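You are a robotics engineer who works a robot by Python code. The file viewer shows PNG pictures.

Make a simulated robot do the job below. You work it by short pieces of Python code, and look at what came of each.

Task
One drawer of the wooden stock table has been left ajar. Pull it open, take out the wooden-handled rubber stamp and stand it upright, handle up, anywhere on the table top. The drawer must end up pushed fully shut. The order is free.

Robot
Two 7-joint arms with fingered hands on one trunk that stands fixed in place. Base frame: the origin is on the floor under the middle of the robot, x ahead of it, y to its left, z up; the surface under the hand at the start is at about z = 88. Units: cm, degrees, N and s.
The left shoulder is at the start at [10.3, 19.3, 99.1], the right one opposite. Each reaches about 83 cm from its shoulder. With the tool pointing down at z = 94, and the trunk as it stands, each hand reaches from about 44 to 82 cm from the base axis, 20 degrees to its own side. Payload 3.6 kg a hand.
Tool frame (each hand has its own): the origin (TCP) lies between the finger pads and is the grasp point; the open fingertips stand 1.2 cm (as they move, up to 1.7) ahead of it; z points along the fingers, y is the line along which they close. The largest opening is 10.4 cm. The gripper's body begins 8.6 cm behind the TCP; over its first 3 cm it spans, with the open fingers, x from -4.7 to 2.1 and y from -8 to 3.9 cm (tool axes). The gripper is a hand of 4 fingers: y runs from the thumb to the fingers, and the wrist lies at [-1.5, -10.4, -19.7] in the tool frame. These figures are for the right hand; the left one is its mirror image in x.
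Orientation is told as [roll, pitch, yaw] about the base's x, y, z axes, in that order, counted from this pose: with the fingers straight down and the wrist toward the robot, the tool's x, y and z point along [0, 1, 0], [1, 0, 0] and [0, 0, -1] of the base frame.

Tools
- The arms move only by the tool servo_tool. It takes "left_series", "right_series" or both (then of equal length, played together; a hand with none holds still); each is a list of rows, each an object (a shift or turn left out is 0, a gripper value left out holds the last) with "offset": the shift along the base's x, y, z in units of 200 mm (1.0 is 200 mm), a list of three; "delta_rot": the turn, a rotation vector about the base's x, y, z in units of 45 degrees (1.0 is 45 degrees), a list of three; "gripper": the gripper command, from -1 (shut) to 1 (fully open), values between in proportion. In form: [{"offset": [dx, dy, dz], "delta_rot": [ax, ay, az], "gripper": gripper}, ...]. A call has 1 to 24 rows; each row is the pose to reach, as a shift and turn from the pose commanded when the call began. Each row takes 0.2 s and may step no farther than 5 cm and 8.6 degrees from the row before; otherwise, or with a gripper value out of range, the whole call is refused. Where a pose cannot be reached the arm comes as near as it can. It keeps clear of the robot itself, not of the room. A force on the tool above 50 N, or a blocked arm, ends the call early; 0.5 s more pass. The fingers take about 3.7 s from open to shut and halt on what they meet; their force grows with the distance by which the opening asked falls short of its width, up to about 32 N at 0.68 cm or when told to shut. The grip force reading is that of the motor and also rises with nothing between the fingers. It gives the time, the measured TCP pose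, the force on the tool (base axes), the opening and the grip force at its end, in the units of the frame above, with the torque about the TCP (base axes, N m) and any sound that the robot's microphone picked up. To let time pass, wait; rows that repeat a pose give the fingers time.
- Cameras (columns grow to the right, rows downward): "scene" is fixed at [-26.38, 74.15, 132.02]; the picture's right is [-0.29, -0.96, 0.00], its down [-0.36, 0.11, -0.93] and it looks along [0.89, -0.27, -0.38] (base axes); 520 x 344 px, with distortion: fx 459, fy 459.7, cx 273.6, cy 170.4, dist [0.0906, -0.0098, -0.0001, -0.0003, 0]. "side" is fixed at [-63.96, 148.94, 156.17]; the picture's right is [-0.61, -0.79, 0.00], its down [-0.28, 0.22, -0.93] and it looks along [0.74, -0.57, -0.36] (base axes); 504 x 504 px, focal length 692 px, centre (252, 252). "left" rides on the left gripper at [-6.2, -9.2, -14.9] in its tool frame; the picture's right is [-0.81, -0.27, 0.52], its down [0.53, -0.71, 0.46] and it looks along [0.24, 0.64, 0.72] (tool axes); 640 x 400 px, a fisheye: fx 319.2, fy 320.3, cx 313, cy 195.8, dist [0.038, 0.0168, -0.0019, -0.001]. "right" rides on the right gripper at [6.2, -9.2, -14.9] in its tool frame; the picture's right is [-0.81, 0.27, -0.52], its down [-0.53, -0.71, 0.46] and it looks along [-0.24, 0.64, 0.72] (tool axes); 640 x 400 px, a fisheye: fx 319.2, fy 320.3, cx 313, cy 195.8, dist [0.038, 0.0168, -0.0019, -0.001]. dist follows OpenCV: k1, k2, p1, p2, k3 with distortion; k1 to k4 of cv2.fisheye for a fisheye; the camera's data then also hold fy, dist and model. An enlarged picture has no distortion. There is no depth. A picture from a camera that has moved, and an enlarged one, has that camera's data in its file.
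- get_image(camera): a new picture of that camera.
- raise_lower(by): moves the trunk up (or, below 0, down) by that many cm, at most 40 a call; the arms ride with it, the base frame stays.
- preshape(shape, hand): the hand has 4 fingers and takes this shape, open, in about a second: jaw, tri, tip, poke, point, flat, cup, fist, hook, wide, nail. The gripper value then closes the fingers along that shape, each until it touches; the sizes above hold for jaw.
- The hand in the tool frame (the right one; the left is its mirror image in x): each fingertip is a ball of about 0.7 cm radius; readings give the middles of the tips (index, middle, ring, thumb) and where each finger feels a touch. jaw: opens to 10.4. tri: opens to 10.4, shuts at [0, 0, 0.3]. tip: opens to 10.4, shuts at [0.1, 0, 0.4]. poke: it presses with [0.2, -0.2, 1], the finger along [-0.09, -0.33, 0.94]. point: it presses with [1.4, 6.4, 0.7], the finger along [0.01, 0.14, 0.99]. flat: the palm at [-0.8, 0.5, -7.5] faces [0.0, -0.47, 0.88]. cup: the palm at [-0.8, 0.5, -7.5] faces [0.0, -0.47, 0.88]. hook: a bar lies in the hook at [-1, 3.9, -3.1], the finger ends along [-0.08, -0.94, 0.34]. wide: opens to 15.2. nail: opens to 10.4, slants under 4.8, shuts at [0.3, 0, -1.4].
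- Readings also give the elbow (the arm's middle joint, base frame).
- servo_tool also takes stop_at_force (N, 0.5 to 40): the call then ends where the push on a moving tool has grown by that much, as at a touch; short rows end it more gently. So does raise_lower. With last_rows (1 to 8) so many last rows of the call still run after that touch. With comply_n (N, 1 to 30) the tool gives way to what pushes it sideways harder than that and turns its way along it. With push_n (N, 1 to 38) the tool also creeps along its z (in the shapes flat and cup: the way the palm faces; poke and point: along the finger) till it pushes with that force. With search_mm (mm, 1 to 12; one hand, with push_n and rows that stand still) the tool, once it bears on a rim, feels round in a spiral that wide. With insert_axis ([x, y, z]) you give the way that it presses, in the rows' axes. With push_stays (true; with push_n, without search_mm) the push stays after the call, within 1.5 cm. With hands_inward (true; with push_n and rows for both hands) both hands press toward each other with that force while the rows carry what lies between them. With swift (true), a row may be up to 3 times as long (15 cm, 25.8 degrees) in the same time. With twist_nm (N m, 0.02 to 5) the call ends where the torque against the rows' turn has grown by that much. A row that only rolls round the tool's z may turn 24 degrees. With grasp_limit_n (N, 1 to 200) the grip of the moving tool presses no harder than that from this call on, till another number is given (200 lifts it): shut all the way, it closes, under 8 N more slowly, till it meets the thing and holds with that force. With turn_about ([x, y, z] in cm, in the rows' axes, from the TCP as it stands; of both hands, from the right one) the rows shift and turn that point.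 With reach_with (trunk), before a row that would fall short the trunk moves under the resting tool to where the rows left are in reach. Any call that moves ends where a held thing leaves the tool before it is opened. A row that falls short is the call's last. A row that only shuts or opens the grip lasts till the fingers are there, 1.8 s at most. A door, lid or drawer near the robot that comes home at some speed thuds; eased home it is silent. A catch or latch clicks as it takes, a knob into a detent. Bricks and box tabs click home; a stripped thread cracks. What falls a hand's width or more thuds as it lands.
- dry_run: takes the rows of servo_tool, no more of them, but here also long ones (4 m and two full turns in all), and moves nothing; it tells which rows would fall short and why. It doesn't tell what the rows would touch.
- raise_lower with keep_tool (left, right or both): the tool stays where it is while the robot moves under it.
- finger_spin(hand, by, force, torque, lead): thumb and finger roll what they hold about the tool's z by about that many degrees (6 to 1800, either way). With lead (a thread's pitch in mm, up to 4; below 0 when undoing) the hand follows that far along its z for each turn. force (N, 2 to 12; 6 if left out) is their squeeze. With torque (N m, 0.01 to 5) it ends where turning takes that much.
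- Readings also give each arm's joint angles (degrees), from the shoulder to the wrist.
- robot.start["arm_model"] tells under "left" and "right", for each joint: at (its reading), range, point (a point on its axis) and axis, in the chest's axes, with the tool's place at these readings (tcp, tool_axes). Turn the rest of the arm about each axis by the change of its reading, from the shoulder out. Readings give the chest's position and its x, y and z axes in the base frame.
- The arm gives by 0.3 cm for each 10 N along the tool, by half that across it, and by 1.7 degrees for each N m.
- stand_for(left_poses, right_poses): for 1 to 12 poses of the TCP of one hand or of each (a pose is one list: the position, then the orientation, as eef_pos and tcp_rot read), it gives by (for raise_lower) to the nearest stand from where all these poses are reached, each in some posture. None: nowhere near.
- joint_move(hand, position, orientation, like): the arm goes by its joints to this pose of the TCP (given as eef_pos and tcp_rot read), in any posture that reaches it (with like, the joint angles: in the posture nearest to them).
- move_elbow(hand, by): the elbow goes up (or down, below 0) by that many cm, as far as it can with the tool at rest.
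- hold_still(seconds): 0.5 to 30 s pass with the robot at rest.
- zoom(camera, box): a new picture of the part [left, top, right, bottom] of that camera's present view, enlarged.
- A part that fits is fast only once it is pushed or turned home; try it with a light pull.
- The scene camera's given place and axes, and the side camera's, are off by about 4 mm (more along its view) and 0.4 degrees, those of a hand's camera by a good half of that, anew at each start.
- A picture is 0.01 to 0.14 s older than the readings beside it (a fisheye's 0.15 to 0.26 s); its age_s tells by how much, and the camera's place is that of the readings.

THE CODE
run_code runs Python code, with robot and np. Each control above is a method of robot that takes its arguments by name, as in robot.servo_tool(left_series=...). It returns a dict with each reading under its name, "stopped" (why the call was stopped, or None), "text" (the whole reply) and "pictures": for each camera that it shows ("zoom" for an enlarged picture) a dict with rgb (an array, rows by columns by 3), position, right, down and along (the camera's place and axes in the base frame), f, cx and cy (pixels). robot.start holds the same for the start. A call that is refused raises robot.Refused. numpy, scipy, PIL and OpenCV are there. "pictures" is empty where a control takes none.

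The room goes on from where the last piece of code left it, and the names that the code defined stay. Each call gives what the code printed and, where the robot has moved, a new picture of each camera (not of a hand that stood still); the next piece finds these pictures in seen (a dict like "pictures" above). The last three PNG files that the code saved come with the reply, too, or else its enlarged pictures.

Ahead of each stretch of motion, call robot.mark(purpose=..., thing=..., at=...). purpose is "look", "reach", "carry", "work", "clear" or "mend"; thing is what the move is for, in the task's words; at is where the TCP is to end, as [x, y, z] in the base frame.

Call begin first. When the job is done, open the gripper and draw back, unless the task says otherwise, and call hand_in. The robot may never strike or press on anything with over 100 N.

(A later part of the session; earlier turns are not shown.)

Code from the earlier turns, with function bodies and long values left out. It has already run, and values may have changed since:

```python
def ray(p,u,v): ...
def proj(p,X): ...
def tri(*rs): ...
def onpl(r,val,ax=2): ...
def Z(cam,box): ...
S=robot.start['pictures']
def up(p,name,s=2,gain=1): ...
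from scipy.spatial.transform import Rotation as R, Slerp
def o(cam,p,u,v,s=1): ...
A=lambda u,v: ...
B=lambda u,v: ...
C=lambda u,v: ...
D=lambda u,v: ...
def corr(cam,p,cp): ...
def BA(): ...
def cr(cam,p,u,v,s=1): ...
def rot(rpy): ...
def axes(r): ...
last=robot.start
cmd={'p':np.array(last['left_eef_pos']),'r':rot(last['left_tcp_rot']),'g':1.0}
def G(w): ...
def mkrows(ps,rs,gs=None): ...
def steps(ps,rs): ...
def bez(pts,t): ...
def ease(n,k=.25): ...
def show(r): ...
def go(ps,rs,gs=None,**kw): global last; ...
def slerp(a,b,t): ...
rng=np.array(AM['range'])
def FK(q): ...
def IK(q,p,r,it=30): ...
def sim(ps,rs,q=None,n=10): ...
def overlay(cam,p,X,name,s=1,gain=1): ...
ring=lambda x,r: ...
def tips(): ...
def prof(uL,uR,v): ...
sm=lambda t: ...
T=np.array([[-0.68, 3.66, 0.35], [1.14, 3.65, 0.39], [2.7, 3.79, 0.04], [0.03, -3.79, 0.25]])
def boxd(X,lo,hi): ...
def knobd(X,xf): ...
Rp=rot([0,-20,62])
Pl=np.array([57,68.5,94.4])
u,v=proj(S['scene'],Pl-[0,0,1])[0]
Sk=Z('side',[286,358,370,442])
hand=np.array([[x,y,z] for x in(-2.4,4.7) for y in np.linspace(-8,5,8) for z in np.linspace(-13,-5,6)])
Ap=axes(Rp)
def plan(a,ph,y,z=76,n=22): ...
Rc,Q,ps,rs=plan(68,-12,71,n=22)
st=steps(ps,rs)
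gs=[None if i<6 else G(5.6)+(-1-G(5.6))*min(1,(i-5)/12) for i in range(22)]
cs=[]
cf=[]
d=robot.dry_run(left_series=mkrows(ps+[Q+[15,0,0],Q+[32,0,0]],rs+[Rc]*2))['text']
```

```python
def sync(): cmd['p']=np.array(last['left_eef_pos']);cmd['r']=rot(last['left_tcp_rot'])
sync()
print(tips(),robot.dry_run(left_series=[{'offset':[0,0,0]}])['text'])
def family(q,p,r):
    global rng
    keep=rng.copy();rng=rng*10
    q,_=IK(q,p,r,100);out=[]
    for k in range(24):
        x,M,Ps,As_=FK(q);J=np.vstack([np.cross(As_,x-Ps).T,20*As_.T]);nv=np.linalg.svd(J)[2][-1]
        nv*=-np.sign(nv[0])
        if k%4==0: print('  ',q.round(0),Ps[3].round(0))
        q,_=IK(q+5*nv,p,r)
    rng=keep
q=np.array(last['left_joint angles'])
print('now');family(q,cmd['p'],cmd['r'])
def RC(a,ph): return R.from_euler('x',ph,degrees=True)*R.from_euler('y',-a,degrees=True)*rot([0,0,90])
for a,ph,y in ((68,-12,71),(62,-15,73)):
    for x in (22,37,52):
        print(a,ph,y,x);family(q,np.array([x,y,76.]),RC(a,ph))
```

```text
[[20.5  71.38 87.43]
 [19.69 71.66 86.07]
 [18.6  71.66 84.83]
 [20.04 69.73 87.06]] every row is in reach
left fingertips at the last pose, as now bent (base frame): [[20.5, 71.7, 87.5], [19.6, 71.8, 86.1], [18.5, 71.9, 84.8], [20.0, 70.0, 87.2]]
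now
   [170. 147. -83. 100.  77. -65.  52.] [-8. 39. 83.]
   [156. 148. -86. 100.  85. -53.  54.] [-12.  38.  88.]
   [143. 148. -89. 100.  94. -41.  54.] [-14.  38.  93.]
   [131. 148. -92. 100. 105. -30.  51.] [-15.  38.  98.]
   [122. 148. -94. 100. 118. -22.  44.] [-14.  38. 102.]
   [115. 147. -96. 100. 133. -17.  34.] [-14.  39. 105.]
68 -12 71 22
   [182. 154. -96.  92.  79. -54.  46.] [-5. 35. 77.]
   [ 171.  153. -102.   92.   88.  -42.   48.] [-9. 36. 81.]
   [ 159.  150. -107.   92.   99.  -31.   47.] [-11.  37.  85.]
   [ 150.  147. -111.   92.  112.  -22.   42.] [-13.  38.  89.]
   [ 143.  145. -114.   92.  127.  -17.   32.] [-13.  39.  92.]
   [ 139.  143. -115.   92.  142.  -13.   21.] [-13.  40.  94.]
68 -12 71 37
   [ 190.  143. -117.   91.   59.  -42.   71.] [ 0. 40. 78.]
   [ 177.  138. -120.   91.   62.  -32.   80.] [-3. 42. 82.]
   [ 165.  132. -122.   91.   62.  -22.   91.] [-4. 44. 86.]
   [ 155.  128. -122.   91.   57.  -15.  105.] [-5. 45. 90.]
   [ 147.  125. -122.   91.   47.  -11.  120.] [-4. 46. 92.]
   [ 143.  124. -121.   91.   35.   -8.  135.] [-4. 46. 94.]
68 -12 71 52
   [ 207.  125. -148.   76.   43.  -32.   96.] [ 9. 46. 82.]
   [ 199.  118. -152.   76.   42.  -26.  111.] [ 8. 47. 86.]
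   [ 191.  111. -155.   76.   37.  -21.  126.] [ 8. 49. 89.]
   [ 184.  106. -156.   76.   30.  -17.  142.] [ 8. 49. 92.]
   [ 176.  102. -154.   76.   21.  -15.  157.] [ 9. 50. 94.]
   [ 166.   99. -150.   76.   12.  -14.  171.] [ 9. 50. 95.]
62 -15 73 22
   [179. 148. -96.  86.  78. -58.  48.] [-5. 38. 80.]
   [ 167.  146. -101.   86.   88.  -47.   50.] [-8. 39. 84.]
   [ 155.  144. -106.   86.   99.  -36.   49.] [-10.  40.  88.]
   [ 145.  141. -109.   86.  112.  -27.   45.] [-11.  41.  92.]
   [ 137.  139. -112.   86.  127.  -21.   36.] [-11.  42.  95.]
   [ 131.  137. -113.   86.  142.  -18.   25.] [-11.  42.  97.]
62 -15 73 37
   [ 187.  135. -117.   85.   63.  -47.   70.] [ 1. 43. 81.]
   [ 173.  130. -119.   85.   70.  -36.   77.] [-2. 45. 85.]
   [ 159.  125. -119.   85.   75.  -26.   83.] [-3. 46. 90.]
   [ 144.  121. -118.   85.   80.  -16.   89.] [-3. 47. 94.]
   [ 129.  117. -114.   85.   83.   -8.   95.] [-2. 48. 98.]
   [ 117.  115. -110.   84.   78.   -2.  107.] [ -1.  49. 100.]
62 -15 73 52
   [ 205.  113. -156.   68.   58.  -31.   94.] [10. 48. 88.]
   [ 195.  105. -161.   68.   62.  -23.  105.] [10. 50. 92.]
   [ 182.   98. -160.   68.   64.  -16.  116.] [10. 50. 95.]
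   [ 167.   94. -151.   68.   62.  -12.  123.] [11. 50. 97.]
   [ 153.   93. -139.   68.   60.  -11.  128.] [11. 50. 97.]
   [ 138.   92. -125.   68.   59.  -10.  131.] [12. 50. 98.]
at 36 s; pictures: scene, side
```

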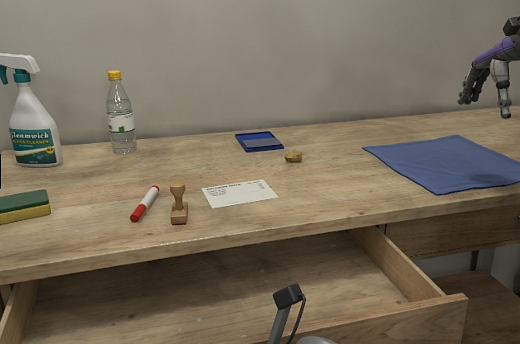

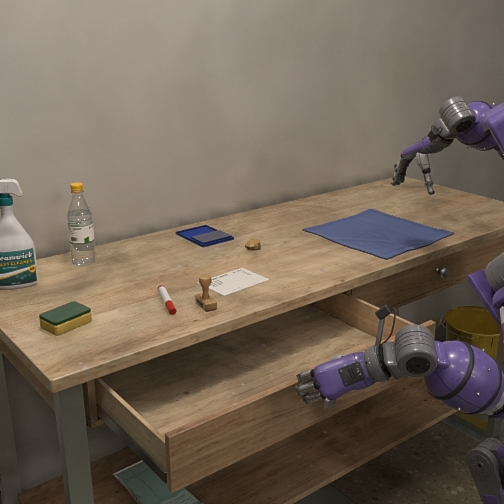

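```python
def plan2(a0,ph0,a1,ph1,y,z=76):
    Q=np.array([22.4,y,z]);p0=cmd['p'];ts=ease(6,.3)
    ps=[bez([p0,[20.8,y,84],[20.8,y,z+1],Q],t) for t in ts];rs=[slerp(cmd['r'],RC(a0,ph0),t*1.2) for t in ts]
    t2=np.linspace(0,1,19)[1:]
    return ps,rs,[Q+[30.5*t,0,0] for t in t2],[slerp(RC(a0,ph0),RC(a1,ph1),t*1.4) for t in t2]
for c in ((55,-15,66,-15,73),(55,-20,68,-20,73),(55,-12,64,-12,74),(55,-20,68,-20,71)):
    ps,rs,p2,r2=plan2(*c)
    print(c,[round(boxd(p+hand@axes(r).T,[47.3,-50,85.2],[110,110,88.3]).min(),1) for p,r in zip(p2,r2)][-1],robot.dry_run(left_series=mkrows(ps+p2,rs+r2))['text'].split('\n')[0])
    sim(ps[1::2]+p2[5::6],rs[1::2]+r2[5::6])
```

```text
(55, -15, 66, -15, 73) 2.0 every row is in reach
[20.47 72.04 84.04] [170. 145. -87.  94.  77. -63.  51.] err 0.0 min|q6| 63 elbow [-8. 39. 83.] wrist [ 3. 63. 95.]
[21.42 72.96 77.86] [170. 144. -95.  88.  78. -58.  51.] err 0.0 min|q6| 58 elbow [-7. 40. 83.] wrist [ 4. 65. 90.]
[22.4 73.  76. ] [170. 144. -99.  86.  79. -55.  52.] err 0.0 min|q6| 55 elbow [-7. 40. 83.] wrist [ 5. 66. 88.]
[32.57 73.   76.  ] [ 170.  135. -113.   86.   74.  -40.   69.] err 0.0 min|q6| 40 elbow [-4. 43. 85.] wrist [15. 65. 87.]
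[42.73 73.   76.  ] [ 170.  120. -129.   80.   65.  -24.   94.] err 0.0 min|q6| 24 elbow [ 1. 47. 89.] wrist [24. 65. 85.]
[52.9 73.  76. ] [ 156.   91. -147.   67.   26.   -7.  168.] err 0.0 min|q6| 7 elbow [12. 50. 97.] wrist [34. 65. 85.]
(55, -20, 68, -20, 73) 1.9 every row is in reach
[20.47 72.04 84.04] [170. 144. -86.  94.  77. -64.  52.] err 0.0 min|q6| 64 elbow [-8. 40. 84.] wrist [ 3. 64. 95.]
[21.42 72.96 77.86] [170. 142. -94.  85.  80. -62.  53.] err 0.0 min|q6| 62 elbow [-7. 40. 84.] wrist [ 4. 66. 91.]
[22.4 73.  76. ] [170. 142. -98.  83.  81. -60.  54.] err 0.0 min|q6| 60 elbow [-6. 41. 84.] wrist [ 5. 67. 89.]
[32.57 73.   76.  ] [ 170.  134. -112.   84.   78.  -43.   70.] err 0.0 min|q6| 43 elbow [-4. 44. 85.] wrist [15. 66. 87.]
[42.73 73.   76.  ] [ 170.  119. -129.   79.   74.  -25.   91.] err 0.0 min|q6| 25 elbow [ 1. 47. 89.] wrist [24. 65. 85.]
[52.9 73.  76. ] [ 156.   90. -147.   65.   51.   -4.  148.] err 0.0 min|q6| 4 elbow [13. 50. 98.] wrist [34. 65. 85.]
(55, -12, 64, -12, 74) 2.0 every row is in reach
[20.47 72.64 84.04] [170. 145. -87.  93.  77. -62.  50.] err 0.0 min|q6| 62 elbow [-8. 40. 83.] wrist [ 3. 64. 95.]
[21.42 73.94 77.86] [170. 144. -96.  86.  79. -55.  49.] err 0.0 min|q6| 55 elbow [-7. 40. 83.] wrist [ 4. 66. 90.]
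[22.4 74.  76. ] [170. 143. -99.  85.  79. -52.  50.] err 0.0 min|q6| 52 elbow [-7. 40. 83.] wrist [ 5. 66. 88.]
[32.57 74.   76.  ] [ 170.  134. -113.   85.   73.  -38.   67.] err 0.0 min|q6| 38 elbow [-4. 43. 85.] wrist [15. 66. 87.]
[42.73 74.   76.  ] [ 170.  118. -130.   78.   65.  -23.   92.] err 0.0 min|q6| 23 elbow [ 2. 48. 89.] wrist [24. 65. 85.]
[52.9 74.  76. ] [ 154.   89. -147.   64.   23.   -6.  169.] err 0.0 min|q6| 6 elbow [13. 50. 98.] wrist [35. 65. 85.]
(55, -20, 68, -20, 71) 1.9 every row is in reach
[20.47 70.84 84.04] [170. 146. -86.  97.  77. -65.  54.] err 0.0 min|q6| 65 elbow [-8. 39. 83.] wrist [ 3. 63. 95.]
[21.42 70.99 77.86] [170. 146. -94.  91.  78. -62.  56.] err 0.0 min|q6| 62 elbow [-8. 39. 83.] wrist [ 4. 64. 91.]
[22.4 71.  76. ] [170. 145. -98.  89.  78. -60.  57.] err 0.0 min|q6| 60 elbow [-7. 39. 83.] wrist [ 5. 65. 89.]
[32.57 71.   76.  ] [ 170.  137. -112.   90.   74.  -44.   74.] err 0.0 min|q6| 44 elbow [-5. 43. 84.] wrist [15. 64. 87.]
[42.73 71.   76.  ] [ 170.  122. -128.   85.   65.  -27.   99.] err 0.0 min|q6| 27 elbow [ 0. 47. 88.] wrist [24. 63. 85.]
[52.9 71.  76. ] [ 161.   95. -147.   72.   40.  -10.  153.] err 0.0 min|q6| 10 elbow [11. 50. 97.] wrist [34. 63. 85.]
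at 36 s; pictures: scene, side
```

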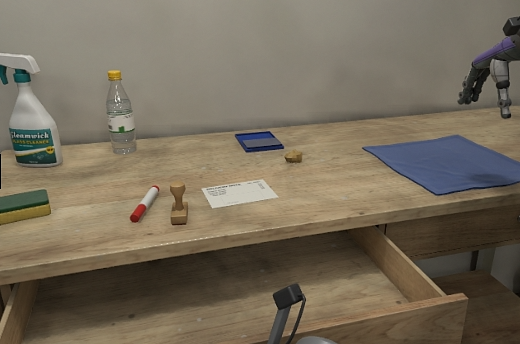

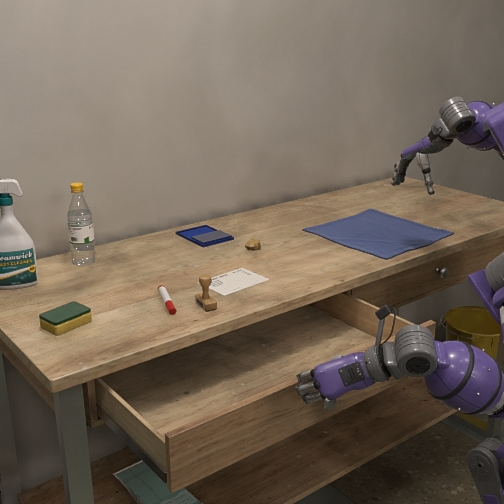

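```python
ps,rs,_,_=plan2(55,-20,66,-20,72.5,75.7)
Q=ps[-1]
robot.mark(purpose='reach',thing='drawer front',at=Q.round(1).tolist())
go(ps,rs,[-1]*6)
short=lambda:'out of reach' in last['text']
if not last['stopped'] and not short():
    E1=np.array([45.5,72.5,75.7]);ts=ease(22,.25)
    ps=[Q+(E1-Q)*t for t in ts];rs=[slerp(RC(55,-20),RC(66,-20),t*1.3) for t in ts]
    d=robot.dry_run(left_series=mkrows(ps+[[54,72.5,75.7]],rs+rs[-1:]))['text'];print(d)
    if d.startswith('every'):
        robot.mark(purpose='work',thing='push the drawer fully shut',at=[52.2,72.5,75.7])
        go(ps,rs)
if short(): sync()
```

```text
stopped: None
time_s: 38.1
left_eef_pos: [22.37, 72.7, 75.83]
left_tcp_rot: [-55.1, 19.8, 90.2]
left_wrist_force: [0.7, -0.5, 0.5]
left_wrist_torque: [0.04, -0.02, 0.0]
left_gripper_width: 0.02
left_grip_force: 2.7
left_shape: jaw
left_fingertips: [[-0.62, 0.34, 0.38], [1.11, 0.39, 0.37], [2.78, 0.34, -0.04], [0.08, -0.63, 0.24]]
left_joint angles: [151.7, 140.1, -103.8, 84.5, 96.0, -43.7, 54.8]
left_elbow: [-9.73, 41.69, 89.91]
left joints allow a turn about the tool's z of: [80.0, -90.0]
trunk travel left (down, up): [-21.9, 31.7]
chest position: [8.81, -0.01, 100.41]
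chest axes: [[0.7838, 0.0, -0.621], [0.0, 1.0, 0.0], [0.621, 0.0, 0.7838]]
every row is in reach
left fingertips at the last pose, as now bent (base frame): [[54.6, 73.2, 76.0], [53.9, 72.7, 74.5], [52.9, 72.1, 73.4], [54.1, 72.1, 75.8]]
stopped: None
time_s: 42.9
left_eef_pos: [44.56, 72.96, 75.32]
left_tcp_rot: [-65.2, 20.2, 90.7]
left_wrist_force: [-15.6, 1.2, -3.9]
left_wrist_torque: [-0.02, -0.04, 0.06]
left_gripper_width: 0.15
left_grip_force: 3.1
left_shape: jaw
left_fingertips: [[-0.61, 0.0, 0.25], [1.15, 0.33, 0.25], [2.78, 0.34, -0.04], [0.28, -0.74, 0.19]]
left_touch: [[-1.06, 0.06, 0.88], -, -, -]
left_joint angles: [144.1, 107.6, -124.7, 77.3, 73.9, -11.7, 109.9]
left_elbow: [3.77, 49.82, 95.5]
left joints allow a turn about the tool's z of: [30.0, -70.0]
trunk travel left (down, up): [-21.9, 31.7]
chest position: [8.79, 0.04, 100.25]
chest axes: [[0.7834, -0.0002, -0.6215], [0.0, 1.0, -0.0004], [0.6215, 0.0003, 0.7834]]
at 43 s; pictures: scene, left, side
```

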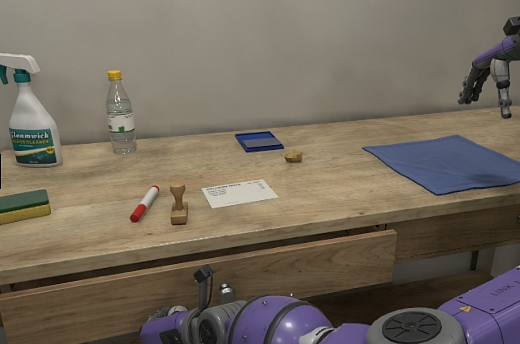

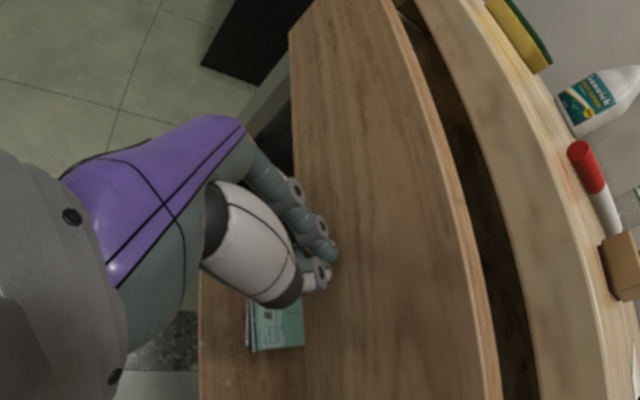

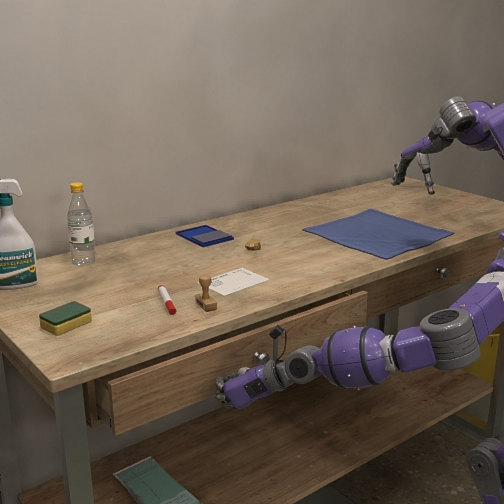

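```python
xs=list(np.arange(46.0,51.6,.5))+list(np.arange(51.8,53.9,.2))
ps=[np.array([x,72.5,75.7]) for x in xs];print(len(ps))
go(ps,[cmd['r']]*len(ps),stop_at_force=9)
Za_=Z('side',[50,350,150,450]);Zb_=Z('side',[290,265,390,365]);Zc_=Z('scene',[310,200,430,290])
up(Za_,'a.png',1,1.7);up(Zb_,'b.png',1,1.8);up(Zc_,'c.png',1.5,2)
```

```text
23
stopped: stopped in row 23 (left hand): the force on the tool changed by as much as was asked; the commanded pose now lies on the row's line, as far along as the tool got
time_s: 47.9
left_eef_pos: [51.96, 73.08, 75.22]
left_tcp_rot: [-65.1, 20.0, 91.1]
left_wrist_force: [-4.0, 0.8, 1.6]
left_wrist_torque: [0.0, -0.03, 0.06]
left_gripper_width: 0.24
left_grip_force: 3.4
left_shape: jaw
left_fingertips: [[-0.67, 0.14, 0.28], [1.15, 0.33, 0.25], [2.78, 0.34, -0.04], [0.17, -0.75, 0.1]]
left_touch: [[-1.01, 0.19, 1.05], -, -, -]
left_joint angles: [140.2, 91.6, -130.7, 66.1, 64.6, -6.5, 132.3]
left_elbow: [12.04, 50.63, 97.35]
left joints allow a turn about the tool's z of: [0.0, 0.0]
trunk travel left (down, up): [-21.9, 31.7]
chest position: [8.74, -0.03, 100.4]
chest axes: [[0.7843, 0.0, -0.6204], [0.0, 1.0, 0.0], [0.6204, 0.0, 0.7843]]
heard: click
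stopped in row 23 (left hand): the force on the tool changed by as much as was asked; the commanded pose now lies on the row's line, as far along as the tool got
at 48 s; pictures: scene, left, side, a.png, b.png, c.png
```

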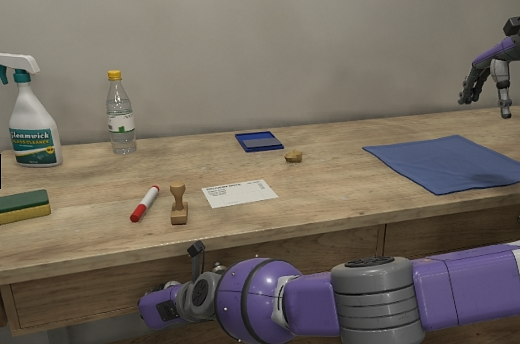

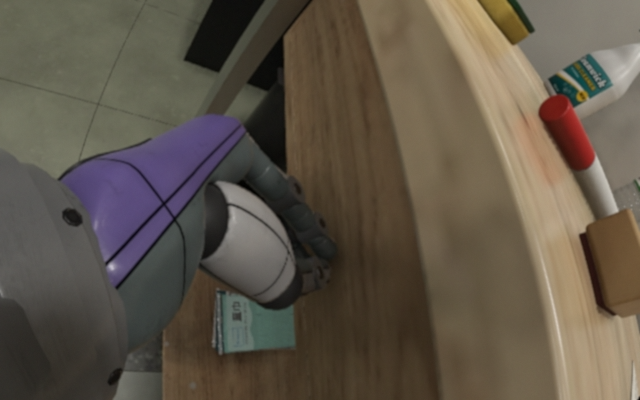

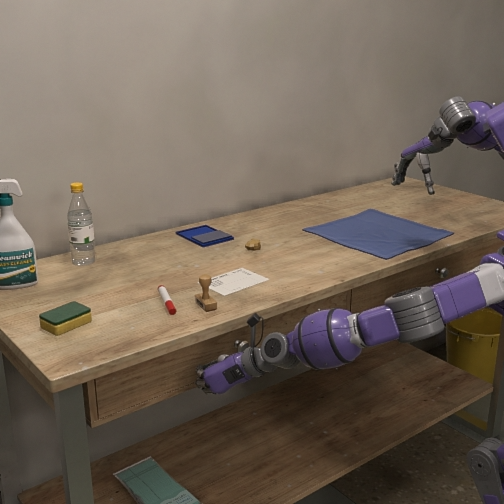

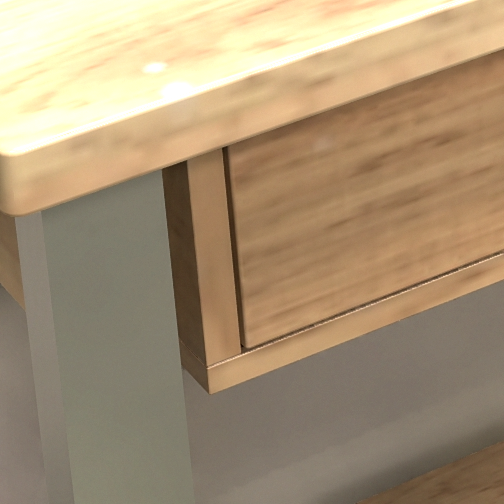

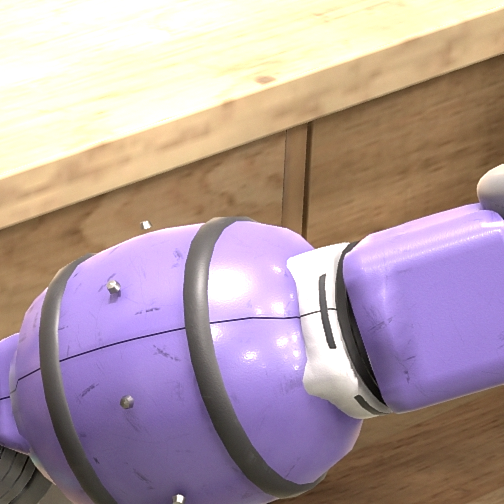

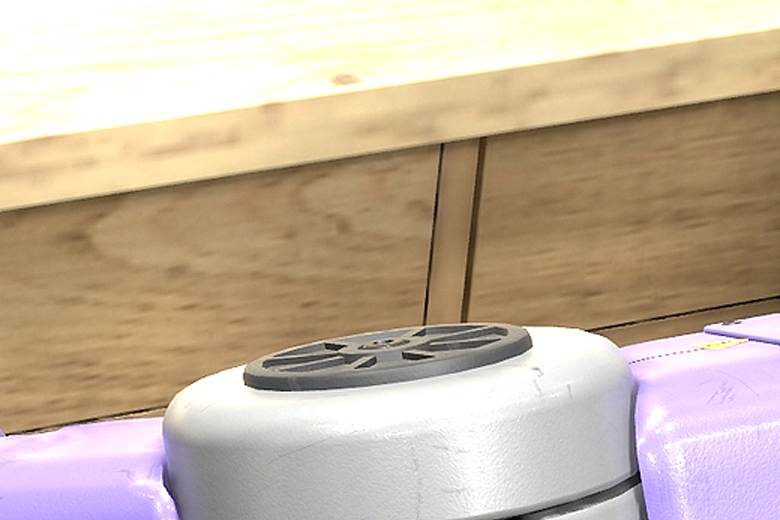

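```python
print('front corner',onpl(cr('side',Za_,247,347),71.99))
End=np.array([35,73,79.]);p0=cmd['p'];ts=ease(12,.3)
ps=[bez([p0,p0+[-9,0,0.5],End],t) for t in ts];rs=[slerp(cmd['r'],RC(58,-20),t) for t in ts]
d=robot.dry_run(left_series=mkrows(ps,rs))['text'];print(d)
if d.startswith('every'):
    robot.mark(purpose='clear',thing='shut drawer',at=End.tolist())
    go(ps,rs,[None,None]+[1]*10)
    Za_=Z('side',[50,350,150,450]);Zb_=Z('side',[150,245,280,375]);Zc_=Z('scene',[120,170,280,290])
    up(Za_,'a.png',1,1.5);up(Zb_,'b.png',1.5,1.2);up(Zc_,'c.png',1.5,1.4)
```

```text
front corner [53.4  98.58 71.99]
every row is in reach
left fingertips at the last pose, as now bent (base frame): [[35.8, 73.4, 79.4], [34.9, 72.9, 77.9], [33.8, 72.5, 76.8], [35.2, 72.2, 79.1]]
stopped: None
time_s: 50.8
left_eef_pos: [35.27, 73.05, 78.94]
left_tcp_rot: [-58.0, 20.0, 90.0]
left_wrist_force: [-0.2, -0.3, 0.6]
left_wrist_torque: [-0.02, 0.0, -0.01]
left_gripper_width: 9.95
left_grip_force: 0.0
left_shape: jaw
left_fingertips: [[-0.79, 5.93, 0.31], [1.1, 5.88, 0.34], [2.84, 5.95, -0.03], [0.02, -5.89, 0.15]]
left_joint angles: [133.5, 121.3, -105.9, 84.8, 95.7, -25.6, 79.0]
left_elbow: [-3.34, 47.55, 97.26]
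left joints allow a turn about the tool's z of: [30.0, -80.0]
trunk travel left (down, up): [-21.9, 31.7]
chest position: [8.76, 0.05, 100.32]
chest axes: [[0.7838, 0.0, -0.621], [0.0, 1.0, 0.0], [0.621, 0.0, 0.7838]]
at 51 s; pictures: scene, left, side, a.png, b.png, c.png
```

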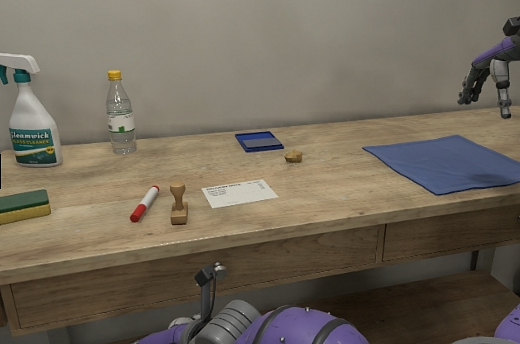

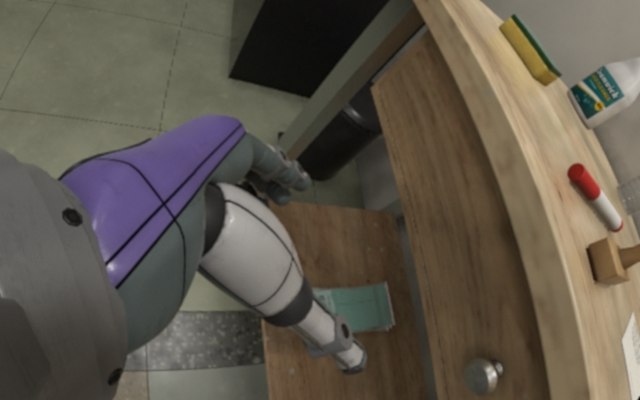

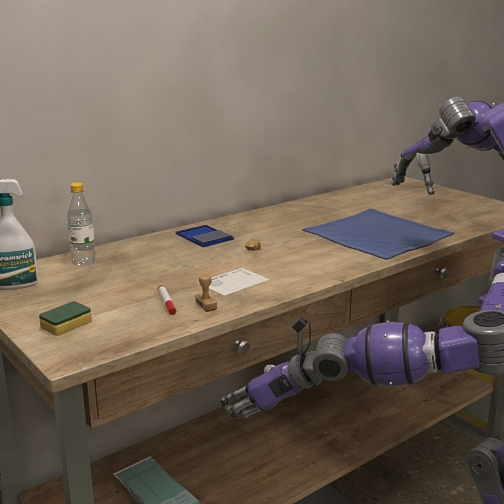

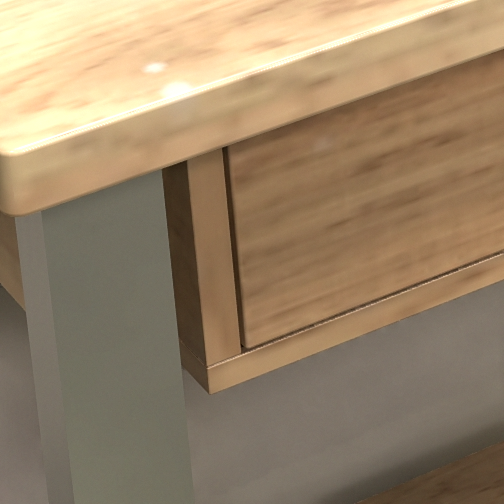

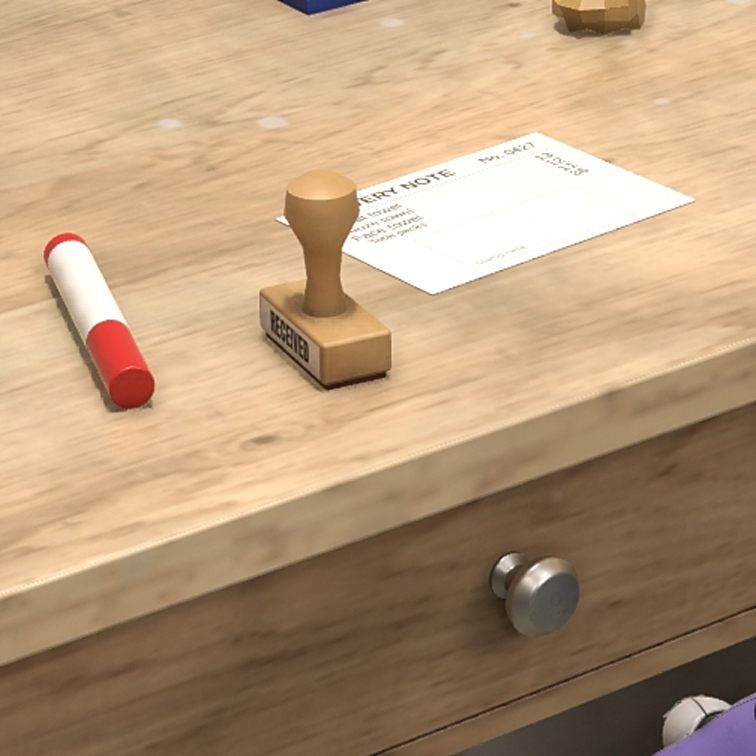

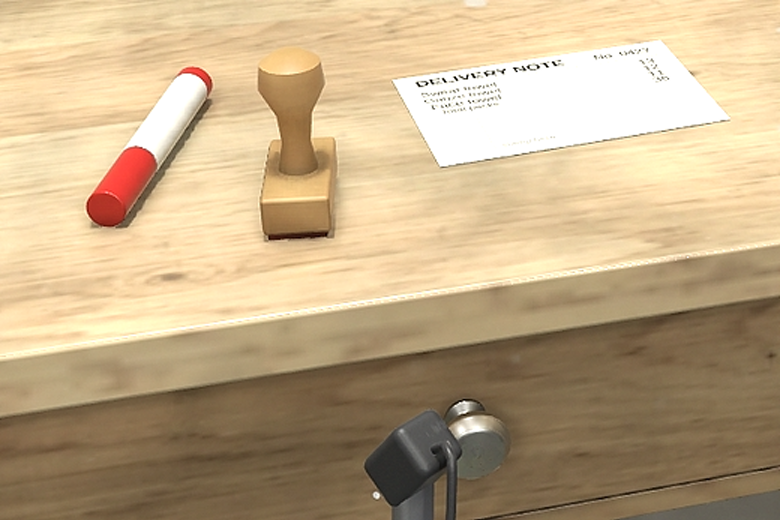

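Request:
hand_in()

```text
Handed in.
```

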